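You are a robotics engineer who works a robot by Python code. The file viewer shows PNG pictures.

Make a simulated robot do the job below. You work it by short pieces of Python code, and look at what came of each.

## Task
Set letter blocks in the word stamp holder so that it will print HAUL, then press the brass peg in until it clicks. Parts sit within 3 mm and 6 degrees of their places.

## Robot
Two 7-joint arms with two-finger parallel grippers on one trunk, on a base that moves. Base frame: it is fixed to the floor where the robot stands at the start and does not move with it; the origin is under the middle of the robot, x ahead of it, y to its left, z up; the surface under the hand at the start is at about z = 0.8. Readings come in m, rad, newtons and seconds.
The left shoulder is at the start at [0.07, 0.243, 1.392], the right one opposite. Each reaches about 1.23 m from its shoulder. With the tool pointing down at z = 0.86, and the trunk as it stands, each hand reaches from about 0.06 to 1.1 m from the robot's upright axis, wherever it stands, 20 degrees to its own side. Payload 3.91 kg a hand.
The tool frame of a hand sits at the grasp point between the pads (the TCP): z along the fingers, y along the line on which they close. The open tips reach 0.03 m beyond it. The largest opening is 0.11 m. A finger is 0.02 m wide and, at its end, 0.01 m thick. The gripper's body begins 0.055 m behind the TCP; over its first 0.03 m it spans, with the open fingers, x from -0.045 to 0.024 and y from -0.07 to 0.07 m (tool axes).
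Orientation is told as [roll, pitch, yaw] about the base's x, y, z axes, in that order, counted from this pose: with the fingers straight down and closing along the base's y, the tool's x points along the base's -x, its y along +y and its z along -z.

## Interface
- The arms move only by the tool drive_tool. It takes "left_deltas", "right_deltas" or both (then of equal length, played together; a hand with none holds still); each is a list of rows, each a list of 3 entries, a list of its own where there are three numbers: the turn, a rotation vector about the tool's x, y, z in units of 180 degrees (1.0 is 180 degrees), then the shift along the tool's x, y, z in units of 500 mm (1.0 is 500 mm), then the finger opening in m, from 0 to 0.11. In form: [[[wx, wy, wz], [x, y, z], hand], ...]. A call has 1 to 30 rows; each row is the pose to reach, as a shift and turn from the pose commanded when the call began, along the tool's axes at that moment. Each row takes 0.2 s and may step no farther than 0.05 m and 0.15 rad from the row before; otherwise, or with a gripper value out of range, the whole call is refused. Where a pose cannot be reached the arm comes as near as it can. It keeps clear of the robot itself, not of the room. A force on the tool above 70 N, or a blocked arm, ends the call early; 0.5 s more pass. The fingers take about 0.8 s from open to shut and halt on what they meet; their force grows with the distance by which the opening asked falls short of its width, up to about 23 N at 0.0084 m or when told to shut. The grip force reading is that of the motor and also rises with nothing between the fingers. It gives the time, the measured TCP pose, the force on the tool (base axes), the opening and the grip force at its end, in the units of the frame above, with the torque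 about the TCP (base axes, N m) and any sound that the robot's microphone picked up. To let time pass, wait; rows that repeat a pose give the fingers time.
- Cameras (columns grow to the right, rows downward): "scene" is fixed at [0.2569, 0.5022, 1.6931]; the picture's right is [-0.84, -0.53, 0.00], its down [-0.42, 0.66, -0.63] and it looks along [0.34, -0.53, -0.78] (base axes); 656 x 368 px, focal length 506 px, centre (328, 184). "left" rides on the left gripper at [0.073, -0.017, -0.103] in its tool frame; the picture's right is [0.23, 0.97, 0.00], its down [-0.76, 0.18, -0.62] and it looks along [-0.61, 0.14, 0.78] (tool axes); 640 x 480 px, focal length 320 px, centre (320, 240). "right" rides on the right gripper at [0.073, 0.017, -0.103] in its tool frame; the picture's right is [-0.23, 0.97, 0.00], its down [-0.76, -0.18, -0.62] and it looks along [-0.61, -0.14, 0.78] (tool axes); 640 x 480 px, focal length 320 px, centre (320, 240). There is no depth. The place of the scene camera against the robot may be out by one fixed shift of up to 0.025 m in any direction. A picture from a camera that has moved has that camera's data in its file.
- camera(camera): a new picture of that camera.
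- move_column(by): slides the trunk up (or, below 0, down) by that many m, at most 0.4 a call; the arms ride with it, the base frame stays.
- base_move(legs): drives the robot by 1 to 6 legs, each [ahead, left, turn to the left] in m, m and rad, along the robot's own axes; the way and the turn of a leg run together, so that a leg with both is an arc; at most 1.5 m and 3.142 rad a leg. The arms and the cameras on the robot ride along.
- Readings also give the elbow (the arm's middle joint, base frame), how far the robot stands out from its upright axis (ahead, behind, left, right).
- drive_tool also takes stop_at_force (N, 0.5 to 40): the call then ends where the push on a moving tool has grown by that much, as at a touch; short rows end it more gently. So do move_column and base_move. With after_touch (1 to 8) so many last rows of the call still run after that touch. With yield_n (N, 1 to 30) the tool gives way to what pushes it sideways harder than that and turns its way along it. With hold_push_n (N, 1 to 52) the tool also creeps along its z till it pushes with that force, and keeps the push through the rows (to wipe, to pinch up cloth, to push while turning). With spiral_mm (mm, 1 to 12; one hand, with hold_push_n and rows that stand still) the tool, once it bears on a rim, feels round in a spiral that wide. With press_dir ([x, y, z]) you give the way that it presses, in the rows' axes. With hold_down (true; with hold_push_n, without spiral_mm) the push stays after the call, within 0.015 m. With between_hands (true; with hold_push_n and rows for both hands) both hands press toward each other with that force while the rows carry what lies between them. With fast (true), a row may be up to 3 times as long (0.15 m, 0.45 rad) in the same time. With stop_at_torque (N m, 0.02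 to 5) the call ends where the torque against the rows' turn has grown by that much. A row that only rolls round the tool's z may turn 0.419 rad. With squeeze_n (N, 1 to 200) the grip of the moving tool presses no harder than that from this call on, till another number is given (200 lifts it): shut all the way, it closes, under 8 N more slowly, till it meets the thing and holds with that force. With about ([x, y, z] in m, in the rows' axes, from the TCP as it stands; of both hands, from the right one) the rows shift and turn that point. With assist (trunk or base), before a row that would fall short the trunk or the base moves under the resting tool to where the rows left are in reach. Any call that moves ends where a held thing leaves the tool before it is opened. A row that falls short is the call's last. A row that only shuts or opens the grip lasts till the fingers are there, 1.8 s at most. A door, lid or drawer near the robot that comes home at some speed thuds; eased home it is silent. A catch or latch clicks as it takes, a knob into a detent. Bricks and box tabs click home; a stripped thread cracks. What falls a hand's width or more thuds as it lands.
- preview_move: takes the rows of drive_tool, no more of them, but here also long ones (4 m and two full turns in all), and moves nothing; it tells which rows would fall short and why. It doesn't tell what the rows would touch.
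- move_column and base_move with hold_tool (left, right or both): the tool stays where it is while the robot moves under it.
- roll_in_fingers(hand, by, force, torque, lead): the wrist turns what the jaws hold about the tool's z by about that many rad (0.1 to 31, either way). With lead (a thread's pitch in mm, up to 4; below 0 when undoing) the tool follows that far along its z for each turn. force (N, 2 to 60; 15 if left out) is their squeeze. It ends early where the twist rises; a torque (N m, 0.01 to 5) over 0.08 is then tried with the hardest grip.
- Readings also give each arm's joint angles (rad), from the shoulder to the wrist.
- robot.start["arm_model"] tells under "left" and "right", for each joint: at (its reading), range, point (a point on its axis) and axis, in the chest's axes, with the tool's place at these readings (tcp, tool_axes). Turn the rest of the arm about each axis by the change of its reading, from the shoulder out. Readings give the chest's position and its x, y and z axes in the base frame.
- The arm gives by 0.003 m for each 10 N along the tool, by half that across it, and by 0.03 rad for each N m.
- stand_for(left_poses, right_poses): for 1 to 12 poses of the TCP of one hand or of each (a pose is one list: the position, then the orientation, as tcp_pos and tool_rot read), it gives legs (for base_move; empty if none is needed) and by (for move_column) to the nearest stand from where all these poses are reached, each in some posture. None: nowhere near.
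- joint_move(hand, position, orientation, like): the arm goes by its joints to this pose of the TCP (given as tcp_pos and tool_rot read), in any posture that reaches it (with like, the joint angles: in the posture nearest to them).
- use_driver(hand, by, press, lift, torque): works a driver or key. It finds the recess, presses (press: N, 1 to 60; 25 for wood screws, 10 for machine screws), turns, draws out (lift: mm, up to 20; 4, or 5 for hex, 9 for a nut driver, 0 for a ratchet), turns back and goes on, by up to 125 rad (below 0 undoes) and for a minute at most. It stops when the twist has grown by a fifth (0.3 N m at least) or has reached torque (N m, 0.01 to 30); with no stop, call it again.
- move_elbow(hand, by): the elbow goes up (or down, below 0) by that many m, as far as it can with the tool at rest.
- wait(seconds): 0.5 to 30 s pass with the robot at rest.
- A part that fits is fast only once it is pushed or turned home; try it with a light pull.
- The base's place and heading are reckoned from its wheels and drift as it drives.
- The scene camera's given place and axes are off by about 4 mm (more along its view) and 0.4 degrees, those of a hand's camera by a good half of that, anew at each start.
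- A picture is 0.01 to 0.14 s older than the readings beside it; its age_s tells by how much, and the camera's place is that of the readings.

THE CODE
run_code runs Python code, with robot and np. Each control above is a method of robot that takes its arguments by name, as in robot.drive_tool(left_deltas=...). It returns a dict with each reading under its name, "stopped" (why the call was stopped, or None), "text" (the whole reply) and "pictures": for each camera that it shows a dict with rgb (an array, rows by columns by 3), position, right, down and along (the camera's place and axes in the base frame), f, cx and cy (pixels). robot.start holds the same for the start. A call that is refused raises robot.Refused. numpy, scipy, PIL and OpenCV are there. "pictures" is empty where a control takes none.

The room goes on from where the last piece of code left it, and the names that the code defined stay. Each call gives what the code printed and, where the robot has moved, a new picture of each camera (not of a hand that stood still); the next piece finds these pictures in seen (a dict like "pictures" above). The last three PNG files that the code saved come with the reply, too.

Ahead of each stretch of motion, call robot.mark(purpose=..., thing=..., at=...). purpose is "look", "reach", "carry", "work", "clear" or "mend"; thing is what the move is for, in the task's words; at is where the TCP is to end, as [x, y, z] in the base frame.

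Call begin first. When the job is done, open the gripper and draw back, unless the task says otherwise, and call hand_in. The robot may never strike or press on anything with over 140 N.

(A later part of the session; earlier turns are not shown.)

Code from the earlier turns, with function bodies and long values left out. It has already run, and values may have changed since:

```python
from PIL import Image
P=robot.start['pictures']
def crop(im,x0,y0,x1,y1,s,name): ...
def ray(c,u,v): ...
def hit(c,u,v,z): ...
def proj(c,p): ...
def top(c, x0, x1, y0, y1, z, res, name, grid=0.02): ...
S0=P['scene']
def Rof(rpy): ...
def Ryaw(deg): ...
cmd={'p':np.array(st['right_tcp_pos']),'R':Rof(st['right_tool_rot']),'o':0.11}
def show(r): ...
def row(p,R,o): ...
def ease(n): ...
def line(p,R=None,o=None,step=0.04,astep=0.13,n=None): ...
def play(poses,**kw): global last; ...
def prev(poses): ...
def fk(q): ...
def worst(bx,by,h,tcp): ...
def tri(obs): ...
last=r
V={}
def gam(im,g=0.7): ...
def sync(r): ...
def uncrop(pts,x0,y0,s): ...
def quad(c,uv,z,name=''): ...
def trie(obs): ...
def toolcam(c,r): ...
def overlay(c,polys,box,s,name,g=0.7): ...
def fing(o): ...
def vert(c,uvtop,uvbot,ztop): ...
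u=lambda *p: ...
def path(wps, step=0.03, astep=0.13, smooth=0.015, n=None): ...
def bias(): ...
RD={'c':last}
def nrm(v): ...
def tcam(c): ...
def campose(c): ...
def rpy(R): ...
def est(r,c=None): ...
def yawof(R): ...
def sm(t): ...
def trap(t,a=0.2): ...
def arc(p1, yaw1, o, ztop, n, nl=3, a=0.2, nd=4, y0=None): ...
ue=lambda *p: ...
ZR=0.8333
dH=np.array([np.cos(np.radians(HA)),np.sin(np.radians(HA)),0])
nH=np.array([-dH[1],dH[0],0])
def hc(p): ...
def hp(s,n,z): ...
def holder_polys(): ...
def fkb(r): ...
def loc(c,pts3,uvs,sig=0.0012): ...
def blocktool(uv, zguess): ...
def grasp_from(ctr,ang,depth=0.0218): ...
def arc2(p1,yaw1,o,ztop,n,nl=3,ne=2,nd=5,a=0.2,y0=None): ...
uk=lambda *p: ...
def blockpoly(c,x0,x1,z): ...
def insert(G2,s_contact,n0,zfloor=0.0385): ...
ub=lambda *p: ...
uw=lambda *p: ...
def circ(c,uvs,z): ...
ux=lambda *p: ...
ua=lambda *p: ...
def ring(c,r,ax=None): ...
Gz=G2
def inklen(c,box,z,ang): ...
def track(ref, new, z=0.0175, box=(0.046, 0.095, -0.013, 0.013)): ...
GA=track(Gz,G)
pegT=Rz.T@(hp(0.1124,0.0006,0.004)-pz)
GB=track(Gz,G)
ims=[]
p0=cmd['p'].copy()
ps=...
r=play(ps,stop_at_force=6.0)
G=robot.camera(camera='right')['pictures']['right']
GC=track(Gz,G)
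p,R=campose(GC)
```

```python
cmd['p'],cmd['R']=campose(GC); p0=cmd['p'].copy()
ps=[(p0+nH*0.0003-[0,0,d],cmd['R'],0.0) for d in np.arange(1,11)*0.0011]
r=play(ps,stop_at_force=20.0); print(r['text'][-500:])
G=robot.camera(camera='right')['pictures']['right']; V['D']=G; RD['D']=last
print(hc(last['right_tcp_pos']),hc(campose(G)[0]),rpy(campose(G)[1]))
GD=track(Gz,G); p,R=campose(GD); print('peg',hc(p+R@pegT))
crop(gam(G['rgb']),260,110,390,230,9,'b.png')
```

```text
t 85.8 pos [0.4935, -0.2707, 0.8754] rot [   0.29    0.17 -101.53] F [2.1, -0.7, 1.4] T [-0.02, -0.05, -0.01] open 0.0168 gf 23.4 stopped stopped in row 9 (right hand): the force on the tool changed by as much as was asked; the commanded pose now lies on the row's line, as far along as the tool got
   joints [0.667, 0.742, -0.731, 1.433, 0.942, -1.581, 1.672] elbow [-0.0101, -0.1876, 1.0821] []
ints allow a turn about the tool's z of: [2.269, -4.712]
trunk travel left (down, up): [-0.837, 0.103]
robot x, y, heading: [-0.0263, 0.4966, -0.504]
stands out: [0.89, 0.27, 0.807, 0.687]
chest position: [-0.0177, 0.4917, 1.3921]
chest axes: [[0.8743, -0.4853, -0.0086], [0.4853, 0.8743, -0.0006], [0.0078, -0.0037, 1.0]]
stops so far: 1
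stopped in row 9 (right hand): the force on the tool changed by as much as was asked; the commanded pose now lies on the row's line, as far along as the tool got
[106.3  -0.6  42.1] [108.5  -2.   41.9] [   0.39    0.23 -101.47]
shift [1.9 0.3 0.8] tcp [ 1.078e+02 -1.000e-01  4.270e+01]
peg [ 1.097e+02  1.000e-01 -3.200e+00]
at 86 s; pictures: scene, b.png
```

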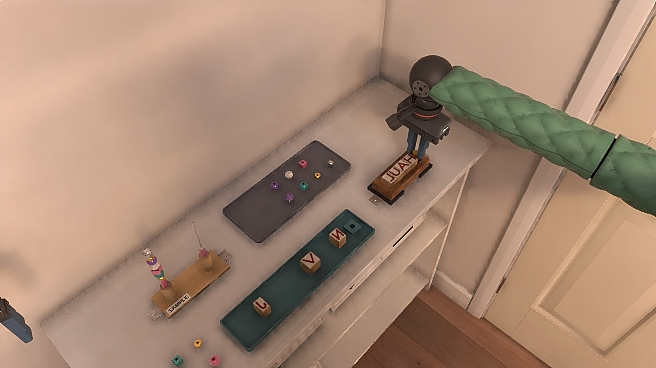

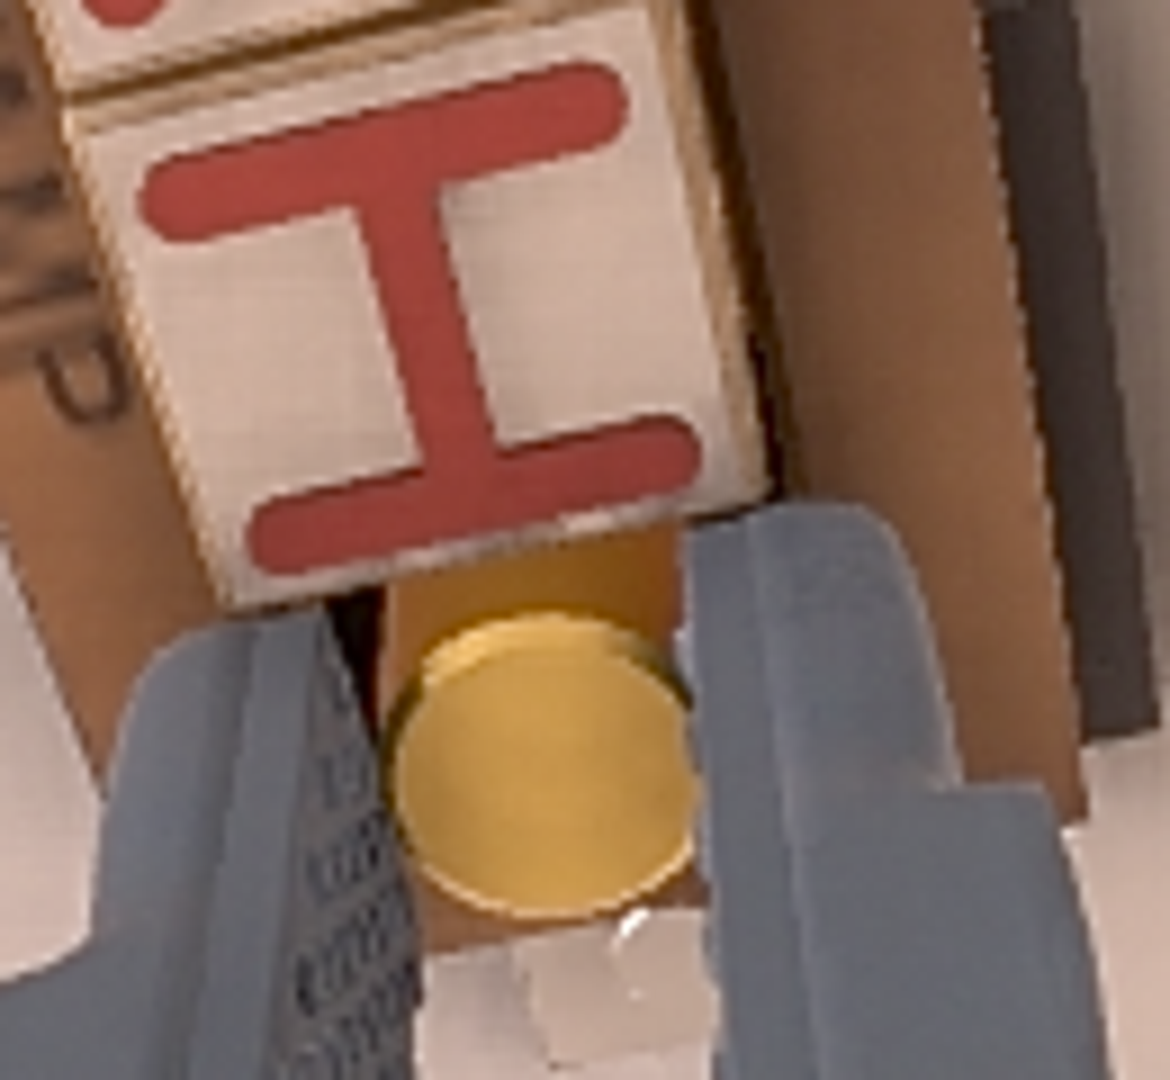

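```python
print([k for k in last.keys()])
r=play([(cmd['p'],cmd['R'],0.0)]*8,hold_push_n=28); print(r['text'])
G=robot.camera(camera='right')['pictures']['right']; V['E']=G; RD['E']=last
print(hc(last['right_tcp_pos']),hc(campose(G)[0]),rpy(campose(G)[1]))
GE=track(Gz,G); p,R=campose(GE); print('peg',hc(p+R@pegT))
crop(gam(G['rgb']),260,110,390,230,9,'b.png')
```

```text
['stopped', 'text', 'time_s', 'left_tcp_pos', 'left_tool_rot', 'left_wrist_force', 'left_ft_torque', 'left_opening', 'left_gripper_force', 'left_joint angles', 'left_elbow', 'right_tcp_pos', 'right_tool_rot', 'right_wrist_force', 'right_ft_torque', 'right_opening', 'right_gripper_force', 'right_joint angles', 'right_elbow', "right joints allow a turn about the tool's z of", 'trunk travel left (down, up)', 'robot x, y, heading', 'stands out', 'chest position', 'chest axes', 'stops so far', 'stopped in row 9 (right hand)', 'pictures']
t 87.8 pos [0.4932, -0.2696, 0.8598] rot [   0.23    0.17 -101.53] F [-0.5, 1.9, 19.7] T [0.05, 0.21, -0.05] open 0.0166 gf 22.8 stopped None
   joints [0.66, 0.728, -0.737, 1.401, 0.93, -1.56, 1.656] elbow [-0.0064, -0.1837, 1.075] ['heard: snap']
time_s: 87.8
left_tcp_pos: [0.7706, 0.5416, 1.0701]
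left_tool_rot: [-0.002, 0.002, -0.509]
left_wrist_force: [0.3, -0.7, -0.4]
left_mean force: [0.26, 0.26, 0.05]
left_ft_torque: [-0.02, 0.03, 0.01]
left_opening: 0.11
left_gripper_force: 0.0
left_joint angles: [0.654, 1.073, -0.677, 1.967, 1.22, -1.747, 0.674]
left_elbow: [0.545, 0.9884, 1.1909]
right_tcp_pos: [0.4932, -0.2696, 0.8598]
right_tool_rot: [0.004, 0.003, -1.772]
right_wrist_force: [-0.5, 1.9, 19.7]
right_mean force: [-0.97, 0.28, 15.96]
right_ft_torque: [0.05, 0.21, -0.05]
right_opening: 0.0166
right_gripper_force: 22.8
right_joint angles: [0.66, 0.728, -0.737, 1.401, 0.93, -1.56, 1.656]
right_elbow: [-0.0064, -0.1837, 1.075]
right joints allow a turn about the tool's z of: [2.269, -4.712]
trunk travel left (down, up): [-0.837, 0.103]
robot x, y, heading: [-0.0263, 0.4967, -0.504]
stands out: [0.89, 0.27, 0.808, 0.679]
chest position: [-0.0202, 0.4959, 1.3921]
chest axes: [[0.8743, -0.4853, -0.0062], [0.4853, 0.8743, -0.0019], [0.0063, -0.0014, 1.0]]
heard: snap
stops so far: 1
[105.3  -1.1  26.5] [108.4  -2.2  26.4] [   0.19    0.15 -101.44]
shift [2.5 0.6 3.4] tcp [1.074e+02 1.000e-01 2.980e+01]
peg [ 1.094e+02  1.000e-01 -1.610e+01]
at 88 s; pictures: scene, right, b.png
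```

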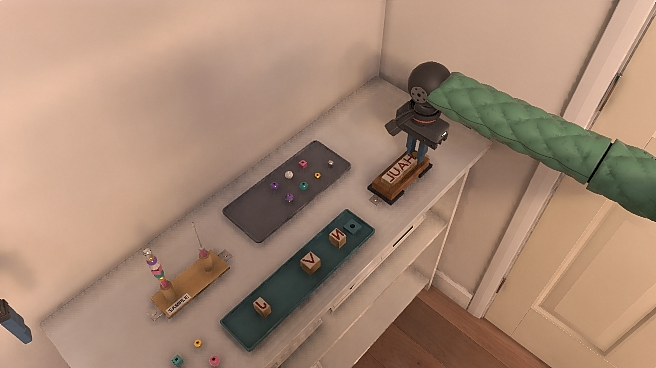

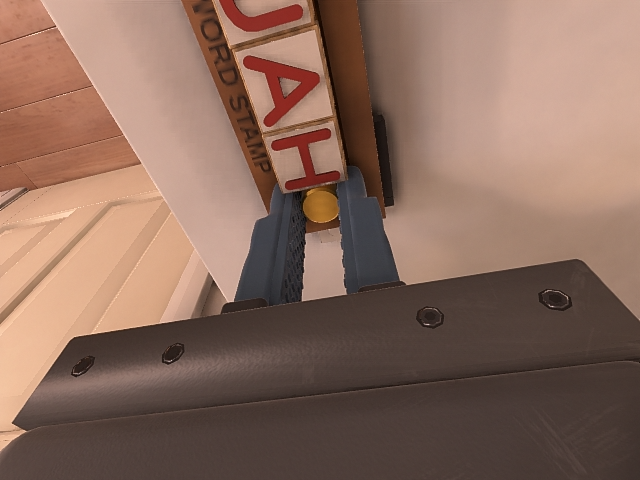

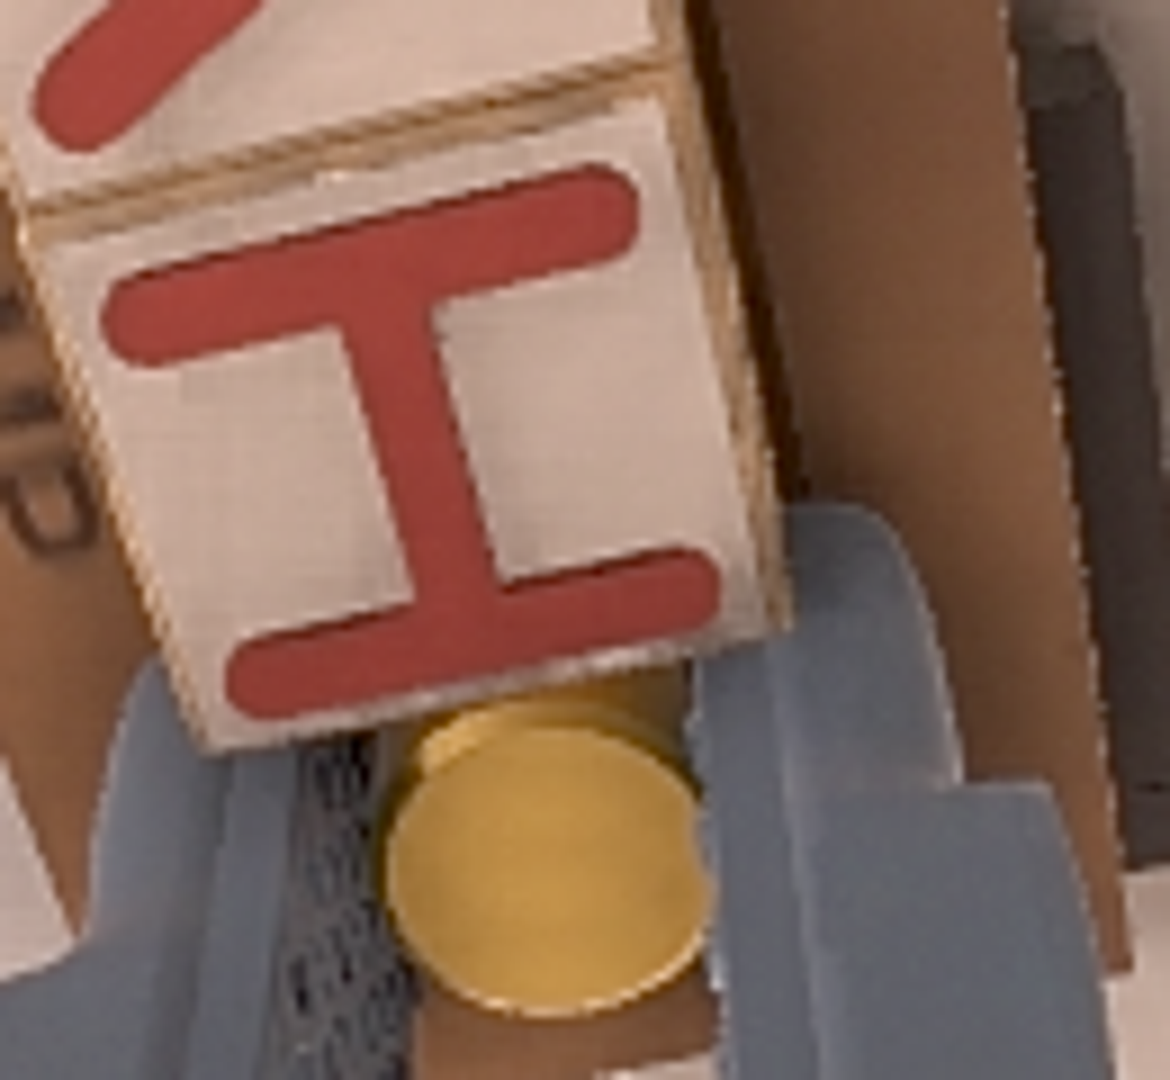

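```python
r=robot.wait(seconds=0.5); last=r; show(r); print(r.get('right_mean force'))
```

```text
t 88.3 pos [0.4932, -0.2696, 0.8598] rot [   0.23    0.17 -101.53] F [-1.3, 2.4, 21.9] T [0.03, 0.21, 0.01] open 0.0166 gf 22.6 stopped None
   joints [0.66, 0.728, -0.737, 1.401, 0.932, -1.562, 1.656] elbow [-0.0064, -0.1837, 1.075] []
[-1.08, 2.38, 21.34]
at 88 s; pictures: scene
```

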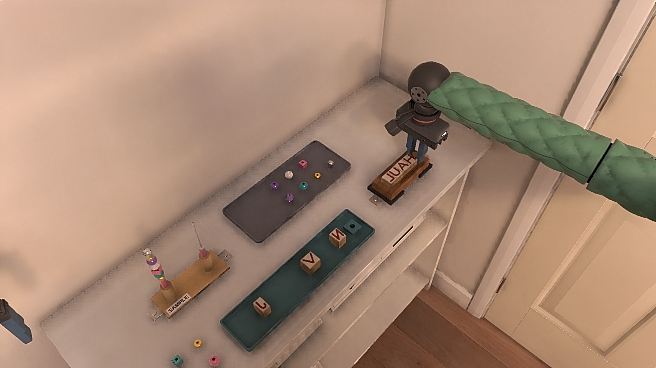

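```python
p0=cmd['p'].copy()
ps=[(p0+[0,0,d],cmd['R'],0.0) for d in (0.002,0.0045,0.0065,0.0076,0.0076,0.0076)]
r=play(ps); print(r.get('right_mean force'))
G=robot.camera(camera='right')['pictures']['right']; V['F']=G; RD['F']=last
print(hc(last['right_tcp_pos']),hc(campose(G)[0]),rpy(campose(G)[1]))
GF=track(Gz,G)
crop(gam(G['rgb']),260,110,390,230,9,'b.png')
```

```text
t 89.6 pos [0.4928, -0.2691, 0.8599] rot [ 2.9000e-01  6.0000e-02 -1.0159e+02] F [2.4, -3.3, 3.4] T [-0.09, 0.05, -0.06] open 0.0166 gf 23.5 stopped None
   joints [0.656, 0.731, -0.735, 1.415, 0.929, -1.564, 1.665] elbow [-0.0066, -0.1835, 1.077] []
[1.68, -2.19, 4.25]
[104.9  -1.6  26.6] [107.3  -1.7  26.4] [   0.14    0.14 -101.55]
shift [ 1.7 -0.3  3.4] tcp [107.3  -0.   29.8]
at 90 s; pictures: scene, b.png
```

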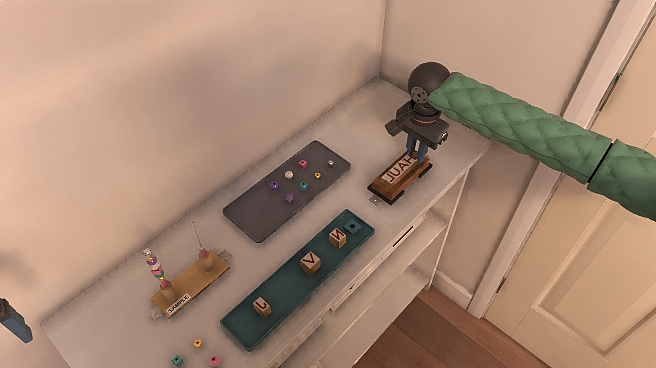

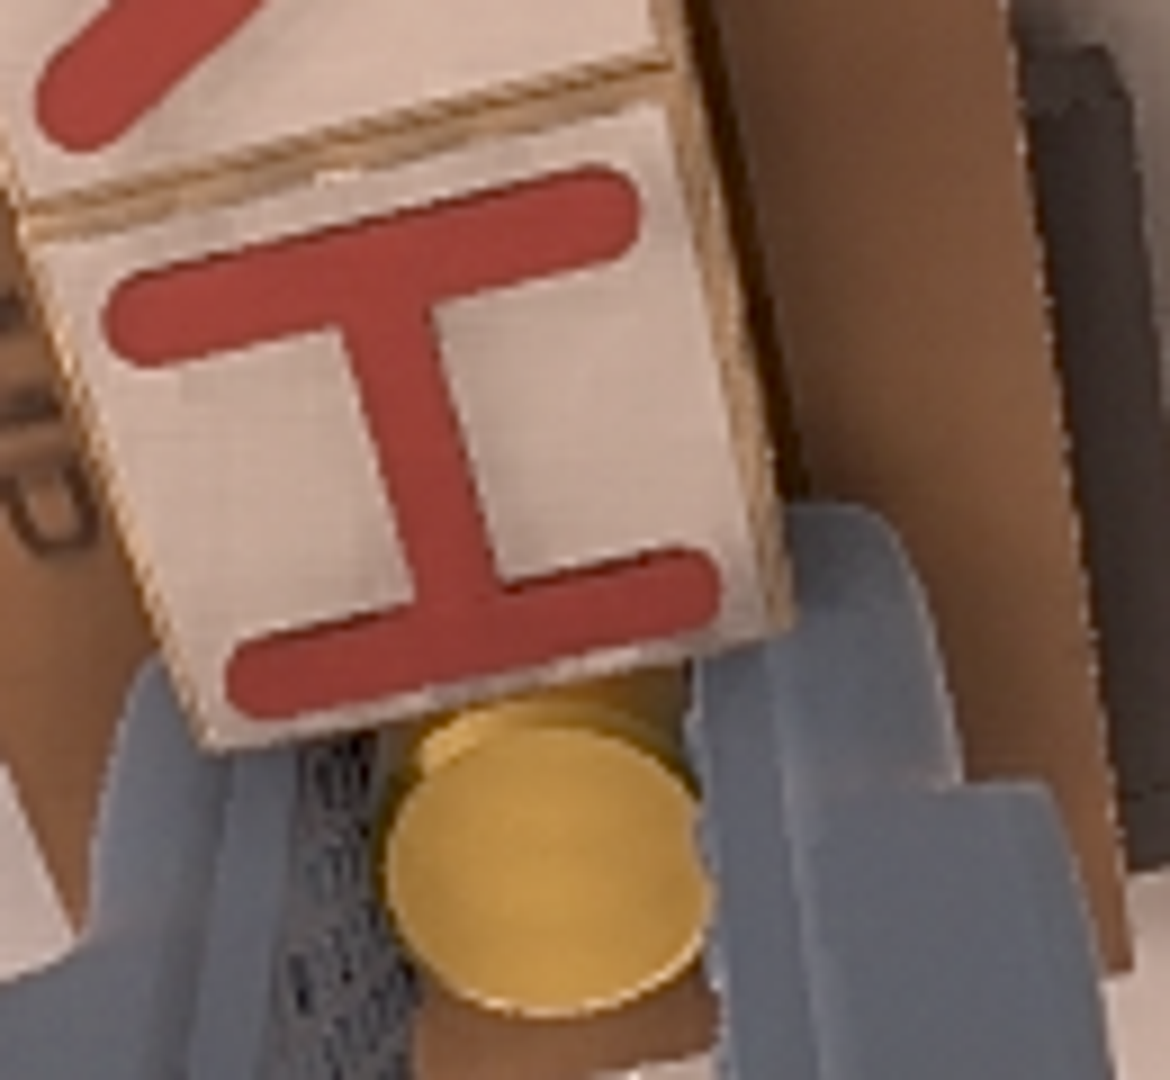

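```python
p0=cmd['p'].copy()+dH*0.0004+nH*0.0002
ps=[(p0+[0,0,d],cmd['R'],0.0) for d in (0.0015,0.003,0.003,0.003,0.003)]
r=play(ps); print(r.get('right_mean force'))
G=robot.camera(camera='right')['pictures']['right']; V['G']=G; RD['G']=last
print(hc(last['right_tcp_pos']),hc(campose(G)[0]),rpy(campose(G)[1]))
GF=track(Gz,G)
crop(gam(G['rgb']),260,110,390,230,9,'b.png')
```

```text
t 90.7 pos [0.4929, -0.2704, 0.8606] rot [ 2.9000e-01  6.0000e-02 -1.0159e+02] F [0.8, 0.2, -2.3] T [-0.08, -0.01, -0.06] open 0.0166 gf 23.0 stopped None
   joints [0.654, 0.733, -0.731, 1.417, 0.929, -1.564, 1.667] elbow [-0.0066, -0.1835, 1.077] []
[-0.05, -0.43, -2.2]
[106.1  -1.2  27.3] [108.8  -1.5  25.7] [   0.27    0.15 -101.54]
shift [1.8 0.9 4.2] tcp [1.076e+02 1.000e-01 2.990e+01]
at 91 s; pictures: scene, b.png
```

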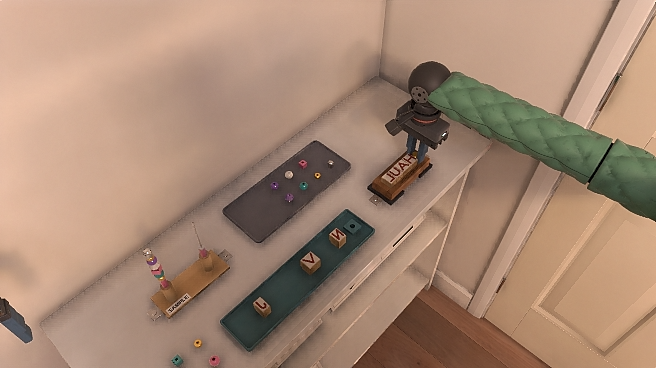

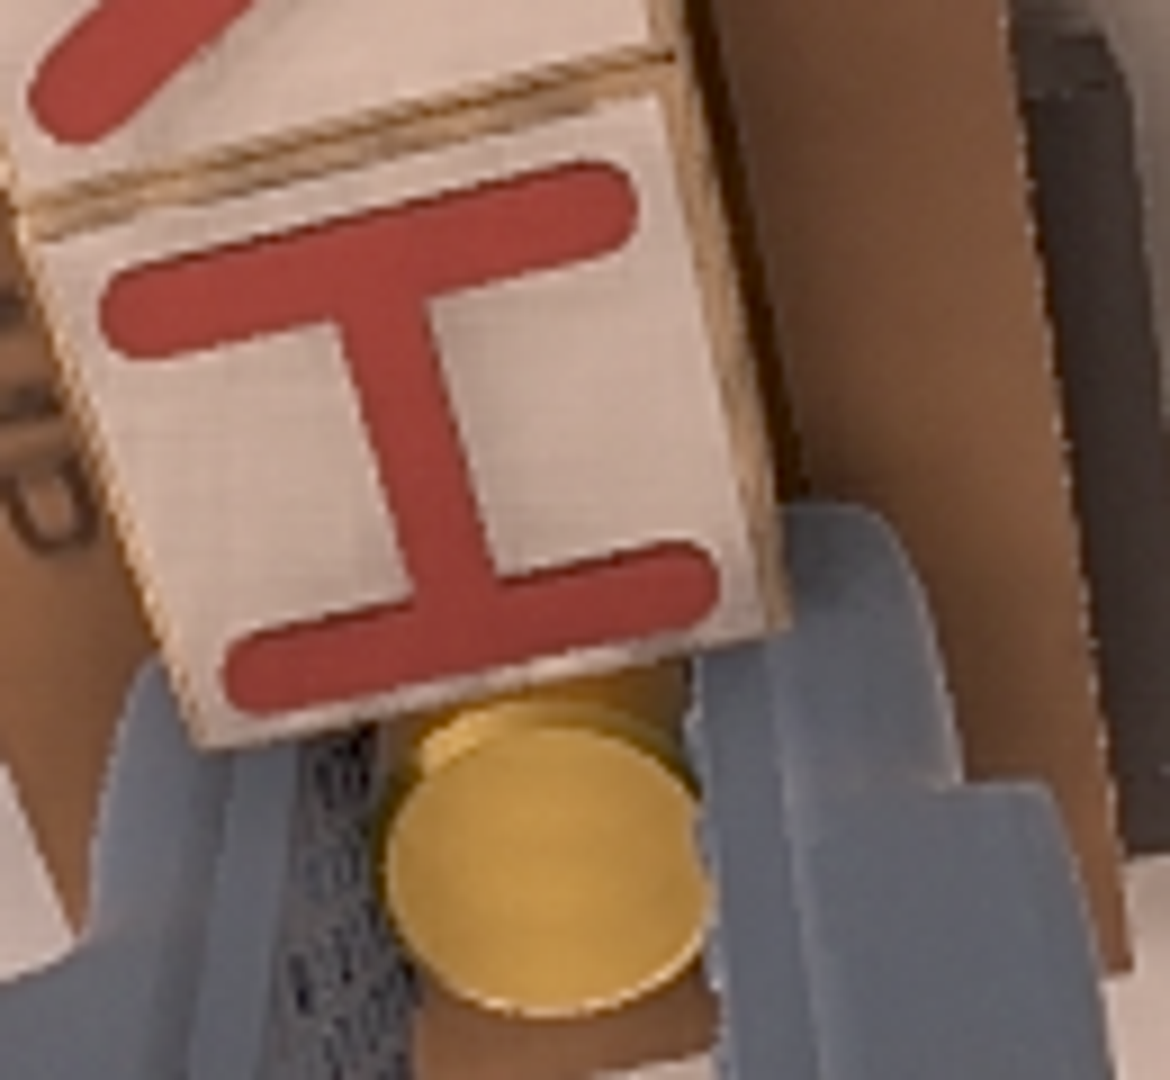

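```python
end=hp(0.055,0.0,0.125)
robot.mark(purpose='clear',thing='brass peg',at=end.tolist())
p0=cmd['p']-[0,0,0.0014]
r=play([(p0,cmd['R'],0.0),(p0,cmd['R'],0.06)])
sync(r); p0=cmd['p'].copy()
r=play(path([(p0+[0,0,0.045],cmd['R'],0.08),(end,cmd['R'],0.08)],step=0.022,smooth=0.012))
G=robot.camera(camera='right')['pictures']['right']; V['H']=G
top(G,0.45,0.57,-0.31,-0.12,ZR+0.0162,0.00016,'a.png',0)
crop(gam(G['rgb']),240,0,400,220,6,'b.png')
```

```text
t 91.7 pos [0.4936, -0.2697, 0.8605] rot [ 2.3000e-01  6.0000e-02 -1.0159e+02] F [-0.4, 0.0, 0.7] T [0.05, -0.02, -0.01] open 0.0592 gf 0.1 stopped None
   joints [0.656, 0.731, -0.733, 1.414, 0.929, -1.566, 1.663] elbow [-0.0066, -0.1835, 1.077] []
t 93.6 pos [0.5043, -0.2229, 0.958] rot [-6.0000e-02  0.0000e+00 -1.0159e+02] F [-0.1, 0.3, 0.6] T [0.02, -0.02, 0.0] open 0.08 gf 0.0 stopped None
   joints [0.703, 0.747, -0.712, 1.588, 0.969, -1.723, 1.787] elbow [-0.0004, -0.1934, 1.0957] []
at 94 s; pictures: scene, right, a.png, b.png
```

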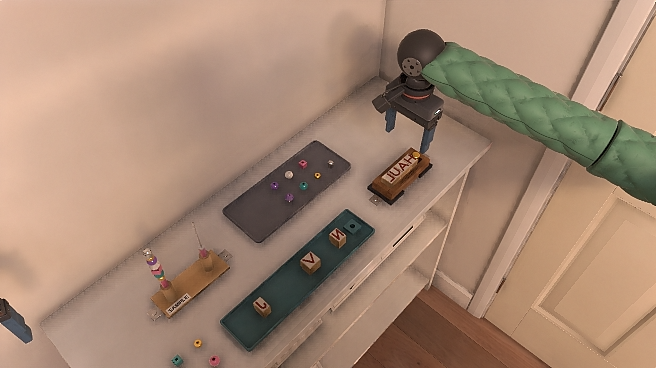

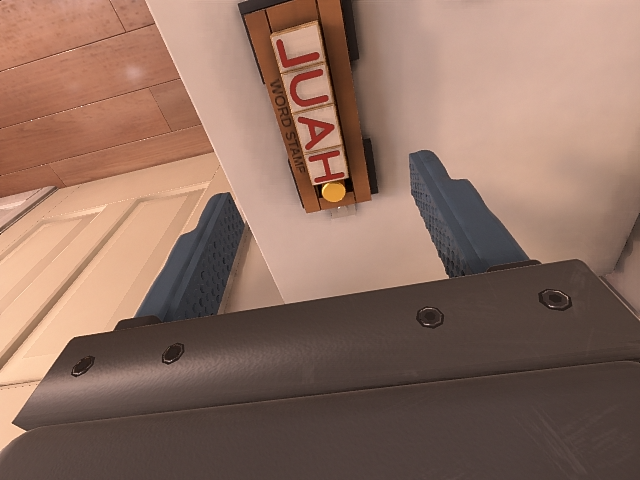

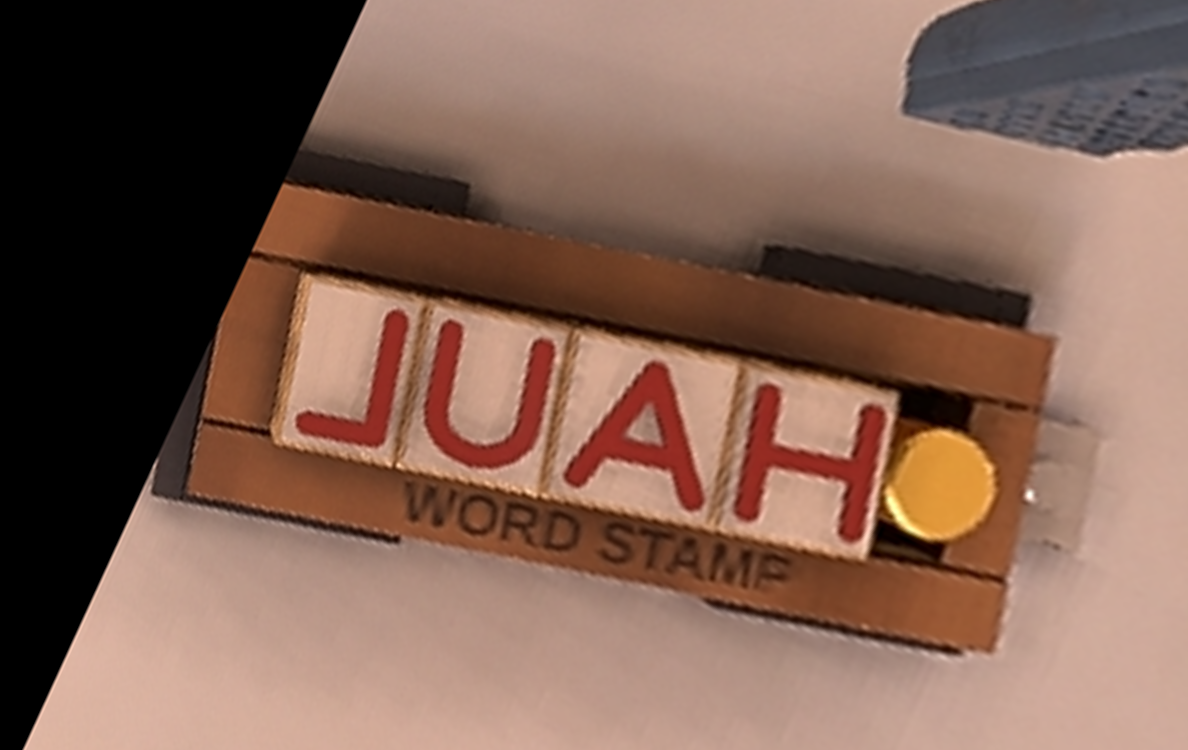

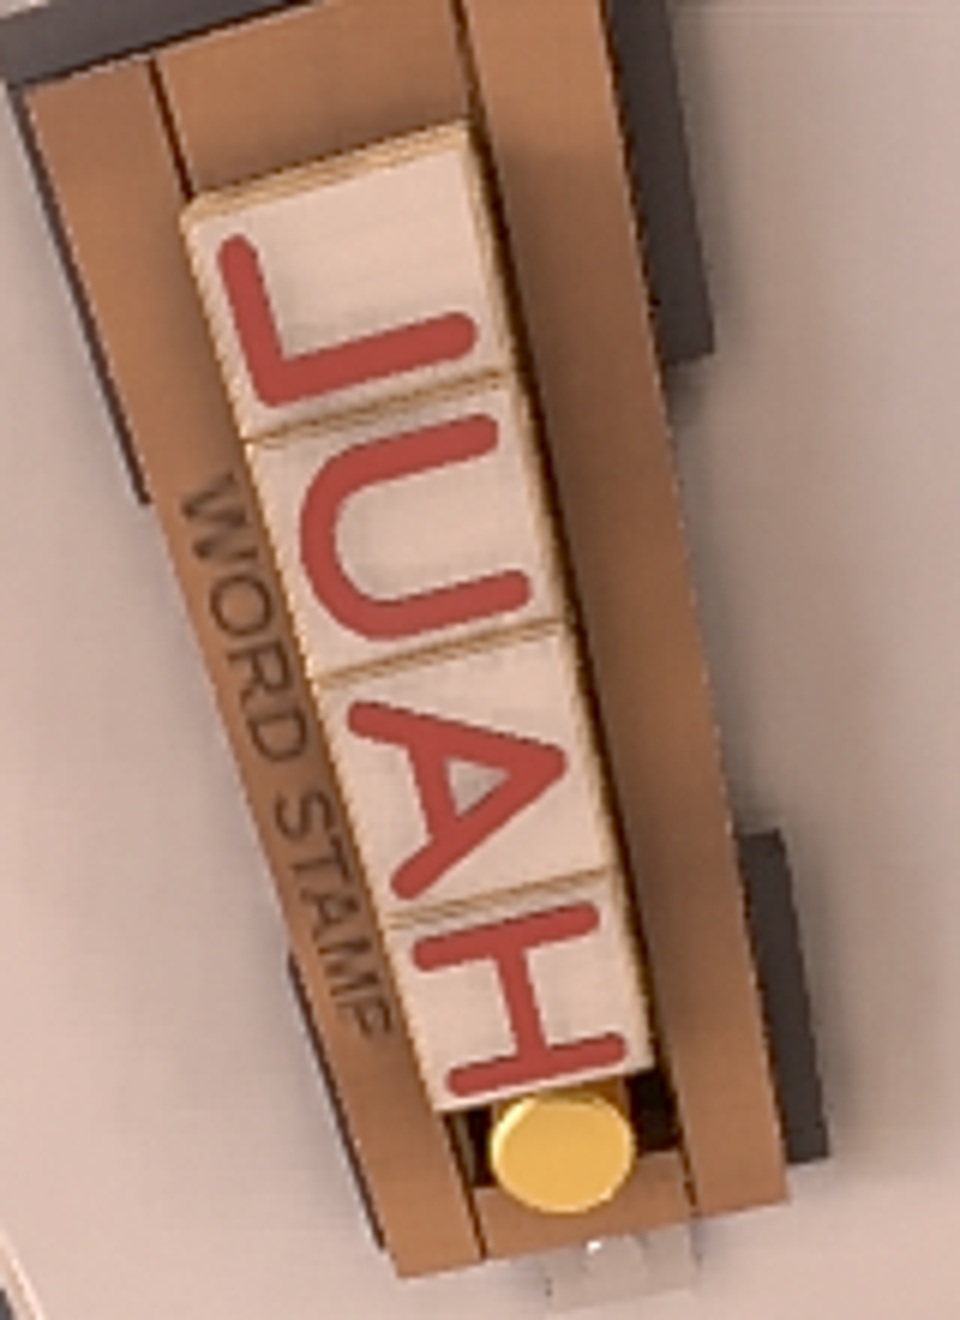

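```python
uf=lambda *p: uncrop(p,240,0,6)
GH=loc(G,[hp(-.0117,-.0278,0),hp(-.0117,-.0153,0),hp(.1303,-.0278,0),hp(.1303,.0278,0)],uf((22,94),(148,60),(399,1277),(790,1200)))
print('block corners',[hc(hit(GH,*q,ZR+0.0162)) for q in uf((180,215),(472,135),(246,441),(522,369),(316,681),(572,623),(385,921),(618,873),(438,1112),(655,1070))])
pt,e=trie([(GH,*uf((563,1153))[0]),(GE,*ux((553,862))[0])]); print(hc(pt),e)
for h in (0.010,0.012,0.014,0.016):
    print(h,hc(hit(GH,*uf((563,1153))[0],ZR+h)),'E',hc(hit(GE,*ux((553,860))[0],ZR+h)),'before snap',hc(hit(GD,*ux((547,765))[0],ZR+h)),'B',hc(hit(GB,*ux((547,763))[0],ZR+h)))
Sf=robot.camera(camera='scene')['pictures']['scene']
Image.fromarray(np.vstack([S0['rgb'][130:368,120:460],Sf['rgb'][130:368,120:460]])).resize((340*3,476*3),Image.BICUBIC).save('a.png')
crop(gam(Sf['rgb']),360,135,445,210,14,'b.png')
```

```text
shift [ 2.2 -0.2  0.9] res [ 0.5  0.  -0.2 -0.4 -0.   0.3 -0.3  0.2] tcp in holder [ 58.    1.2 125.1] [ 4.0000e-02  6.0000e-02 -1.0146e+02]
block corners [array([  0.1, -13.9,  16.2]), array([ 0.3, 14.1, 16.2]), array([ 19.7, -13.7,  16.2]), array([19.9, 14.4, 16.2]), array([ 43.7, -13.5,  16.2]), array([44.2, 14.4, 16.2]), array([ 71.6, -13.4,  16.2]), array([72.1, 14. , 16.2]), array([ 97.1, -13.5,  16.2]), array([97.7, 13.7, 16.2])]
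[110.2  -0.    9.8] [array([0.1, 0.1]), array([-0.2, -0.2])]
0.01 [ 1.1e+02 -1.0e-01  1.0e+01] E [1.101e+02 1.000e-01 1.000e+01] before snap [112.5  -0.7  10. ] B [110.9  -0.7  10. ]
0.012 [1.088e+02 1.000e-01 1.200e+01] E [108.9   0.4  12. ] before snap [111.4  -0.5  12. ] B [109.7  -0.5  12. ]
0.014 [107.7   0.2  14. ] E [107.6   0.6  14. ] before snap [110.2  -0.2  14. ] B [108.6  -0.2  14. ]
0.016 [106.5   0.4  16. ] E [106.4   0.9  16. ] before snap [109.1   0.   16. ] B [107.4   0.   16. ]
at 94 s; pictures: a.png, b.png
```

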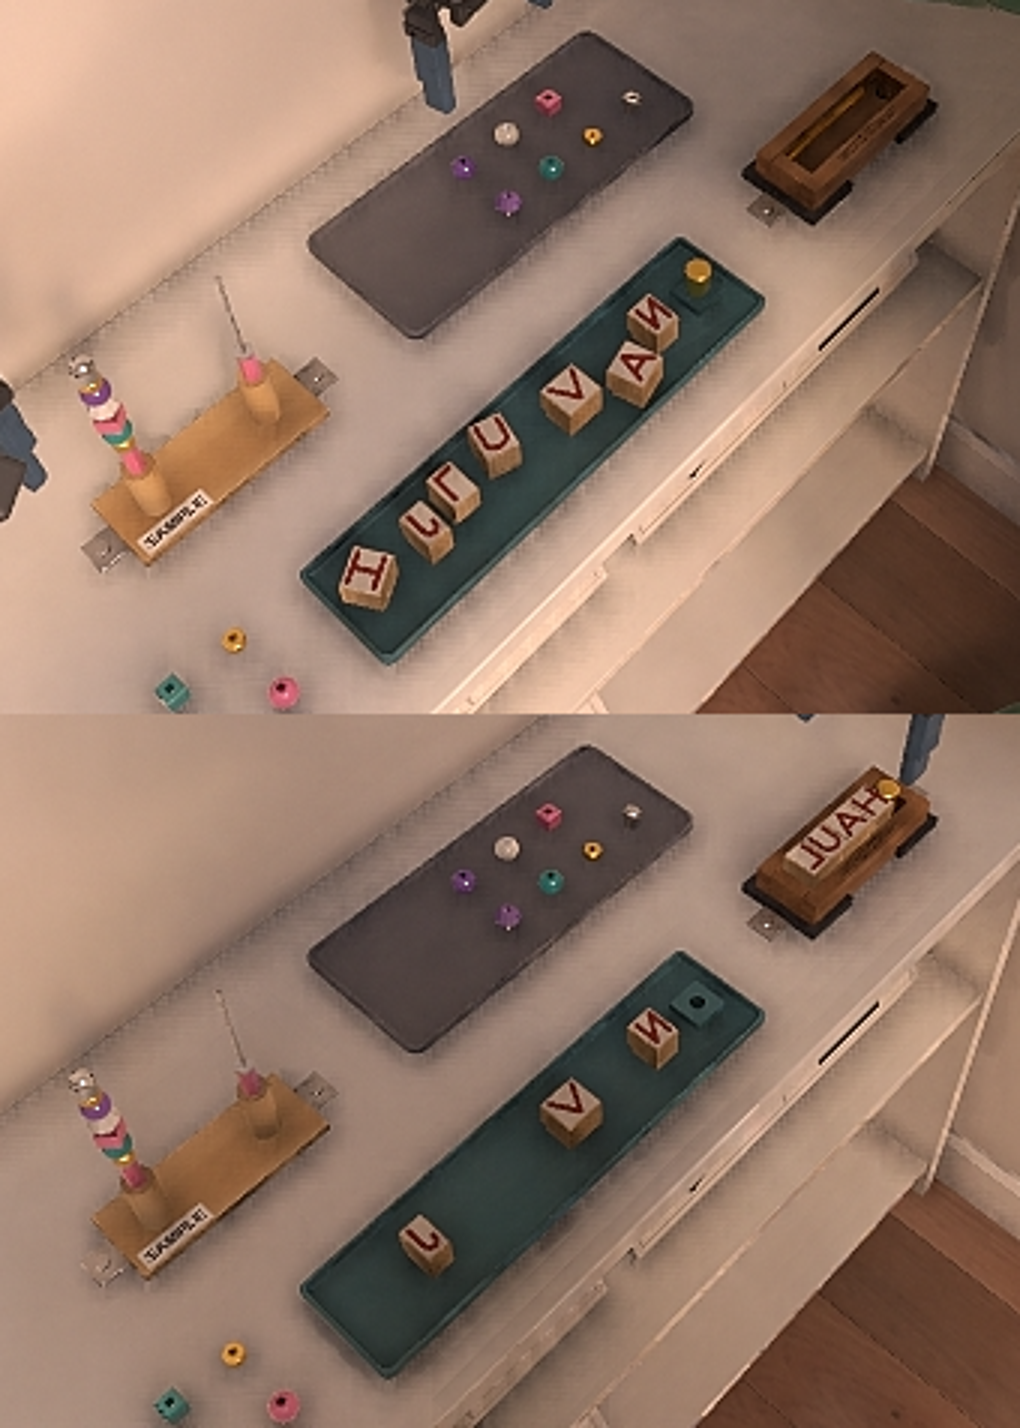

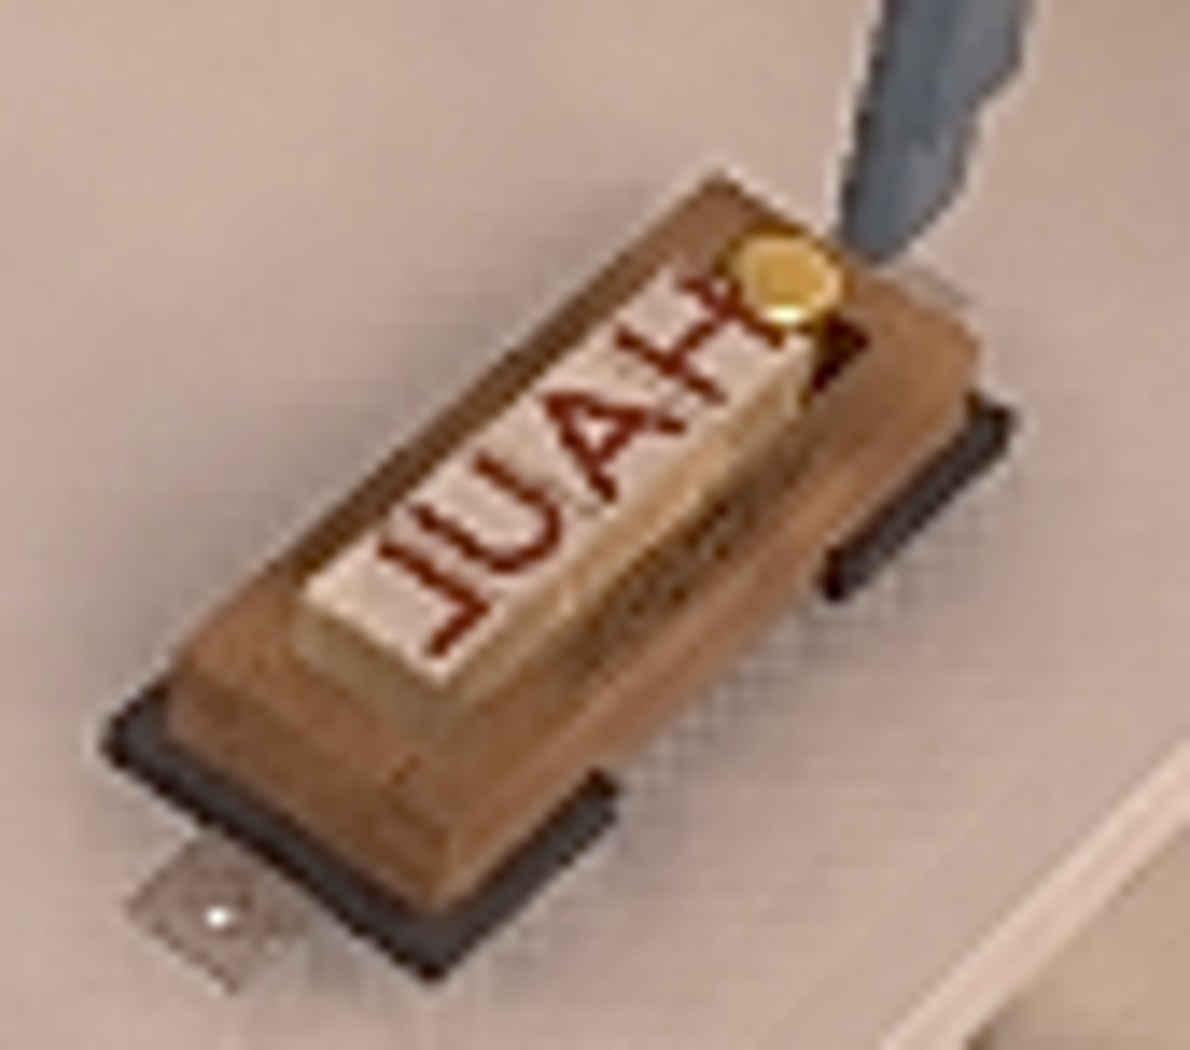

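Request:
hand_in()

```text
Handed in.
```

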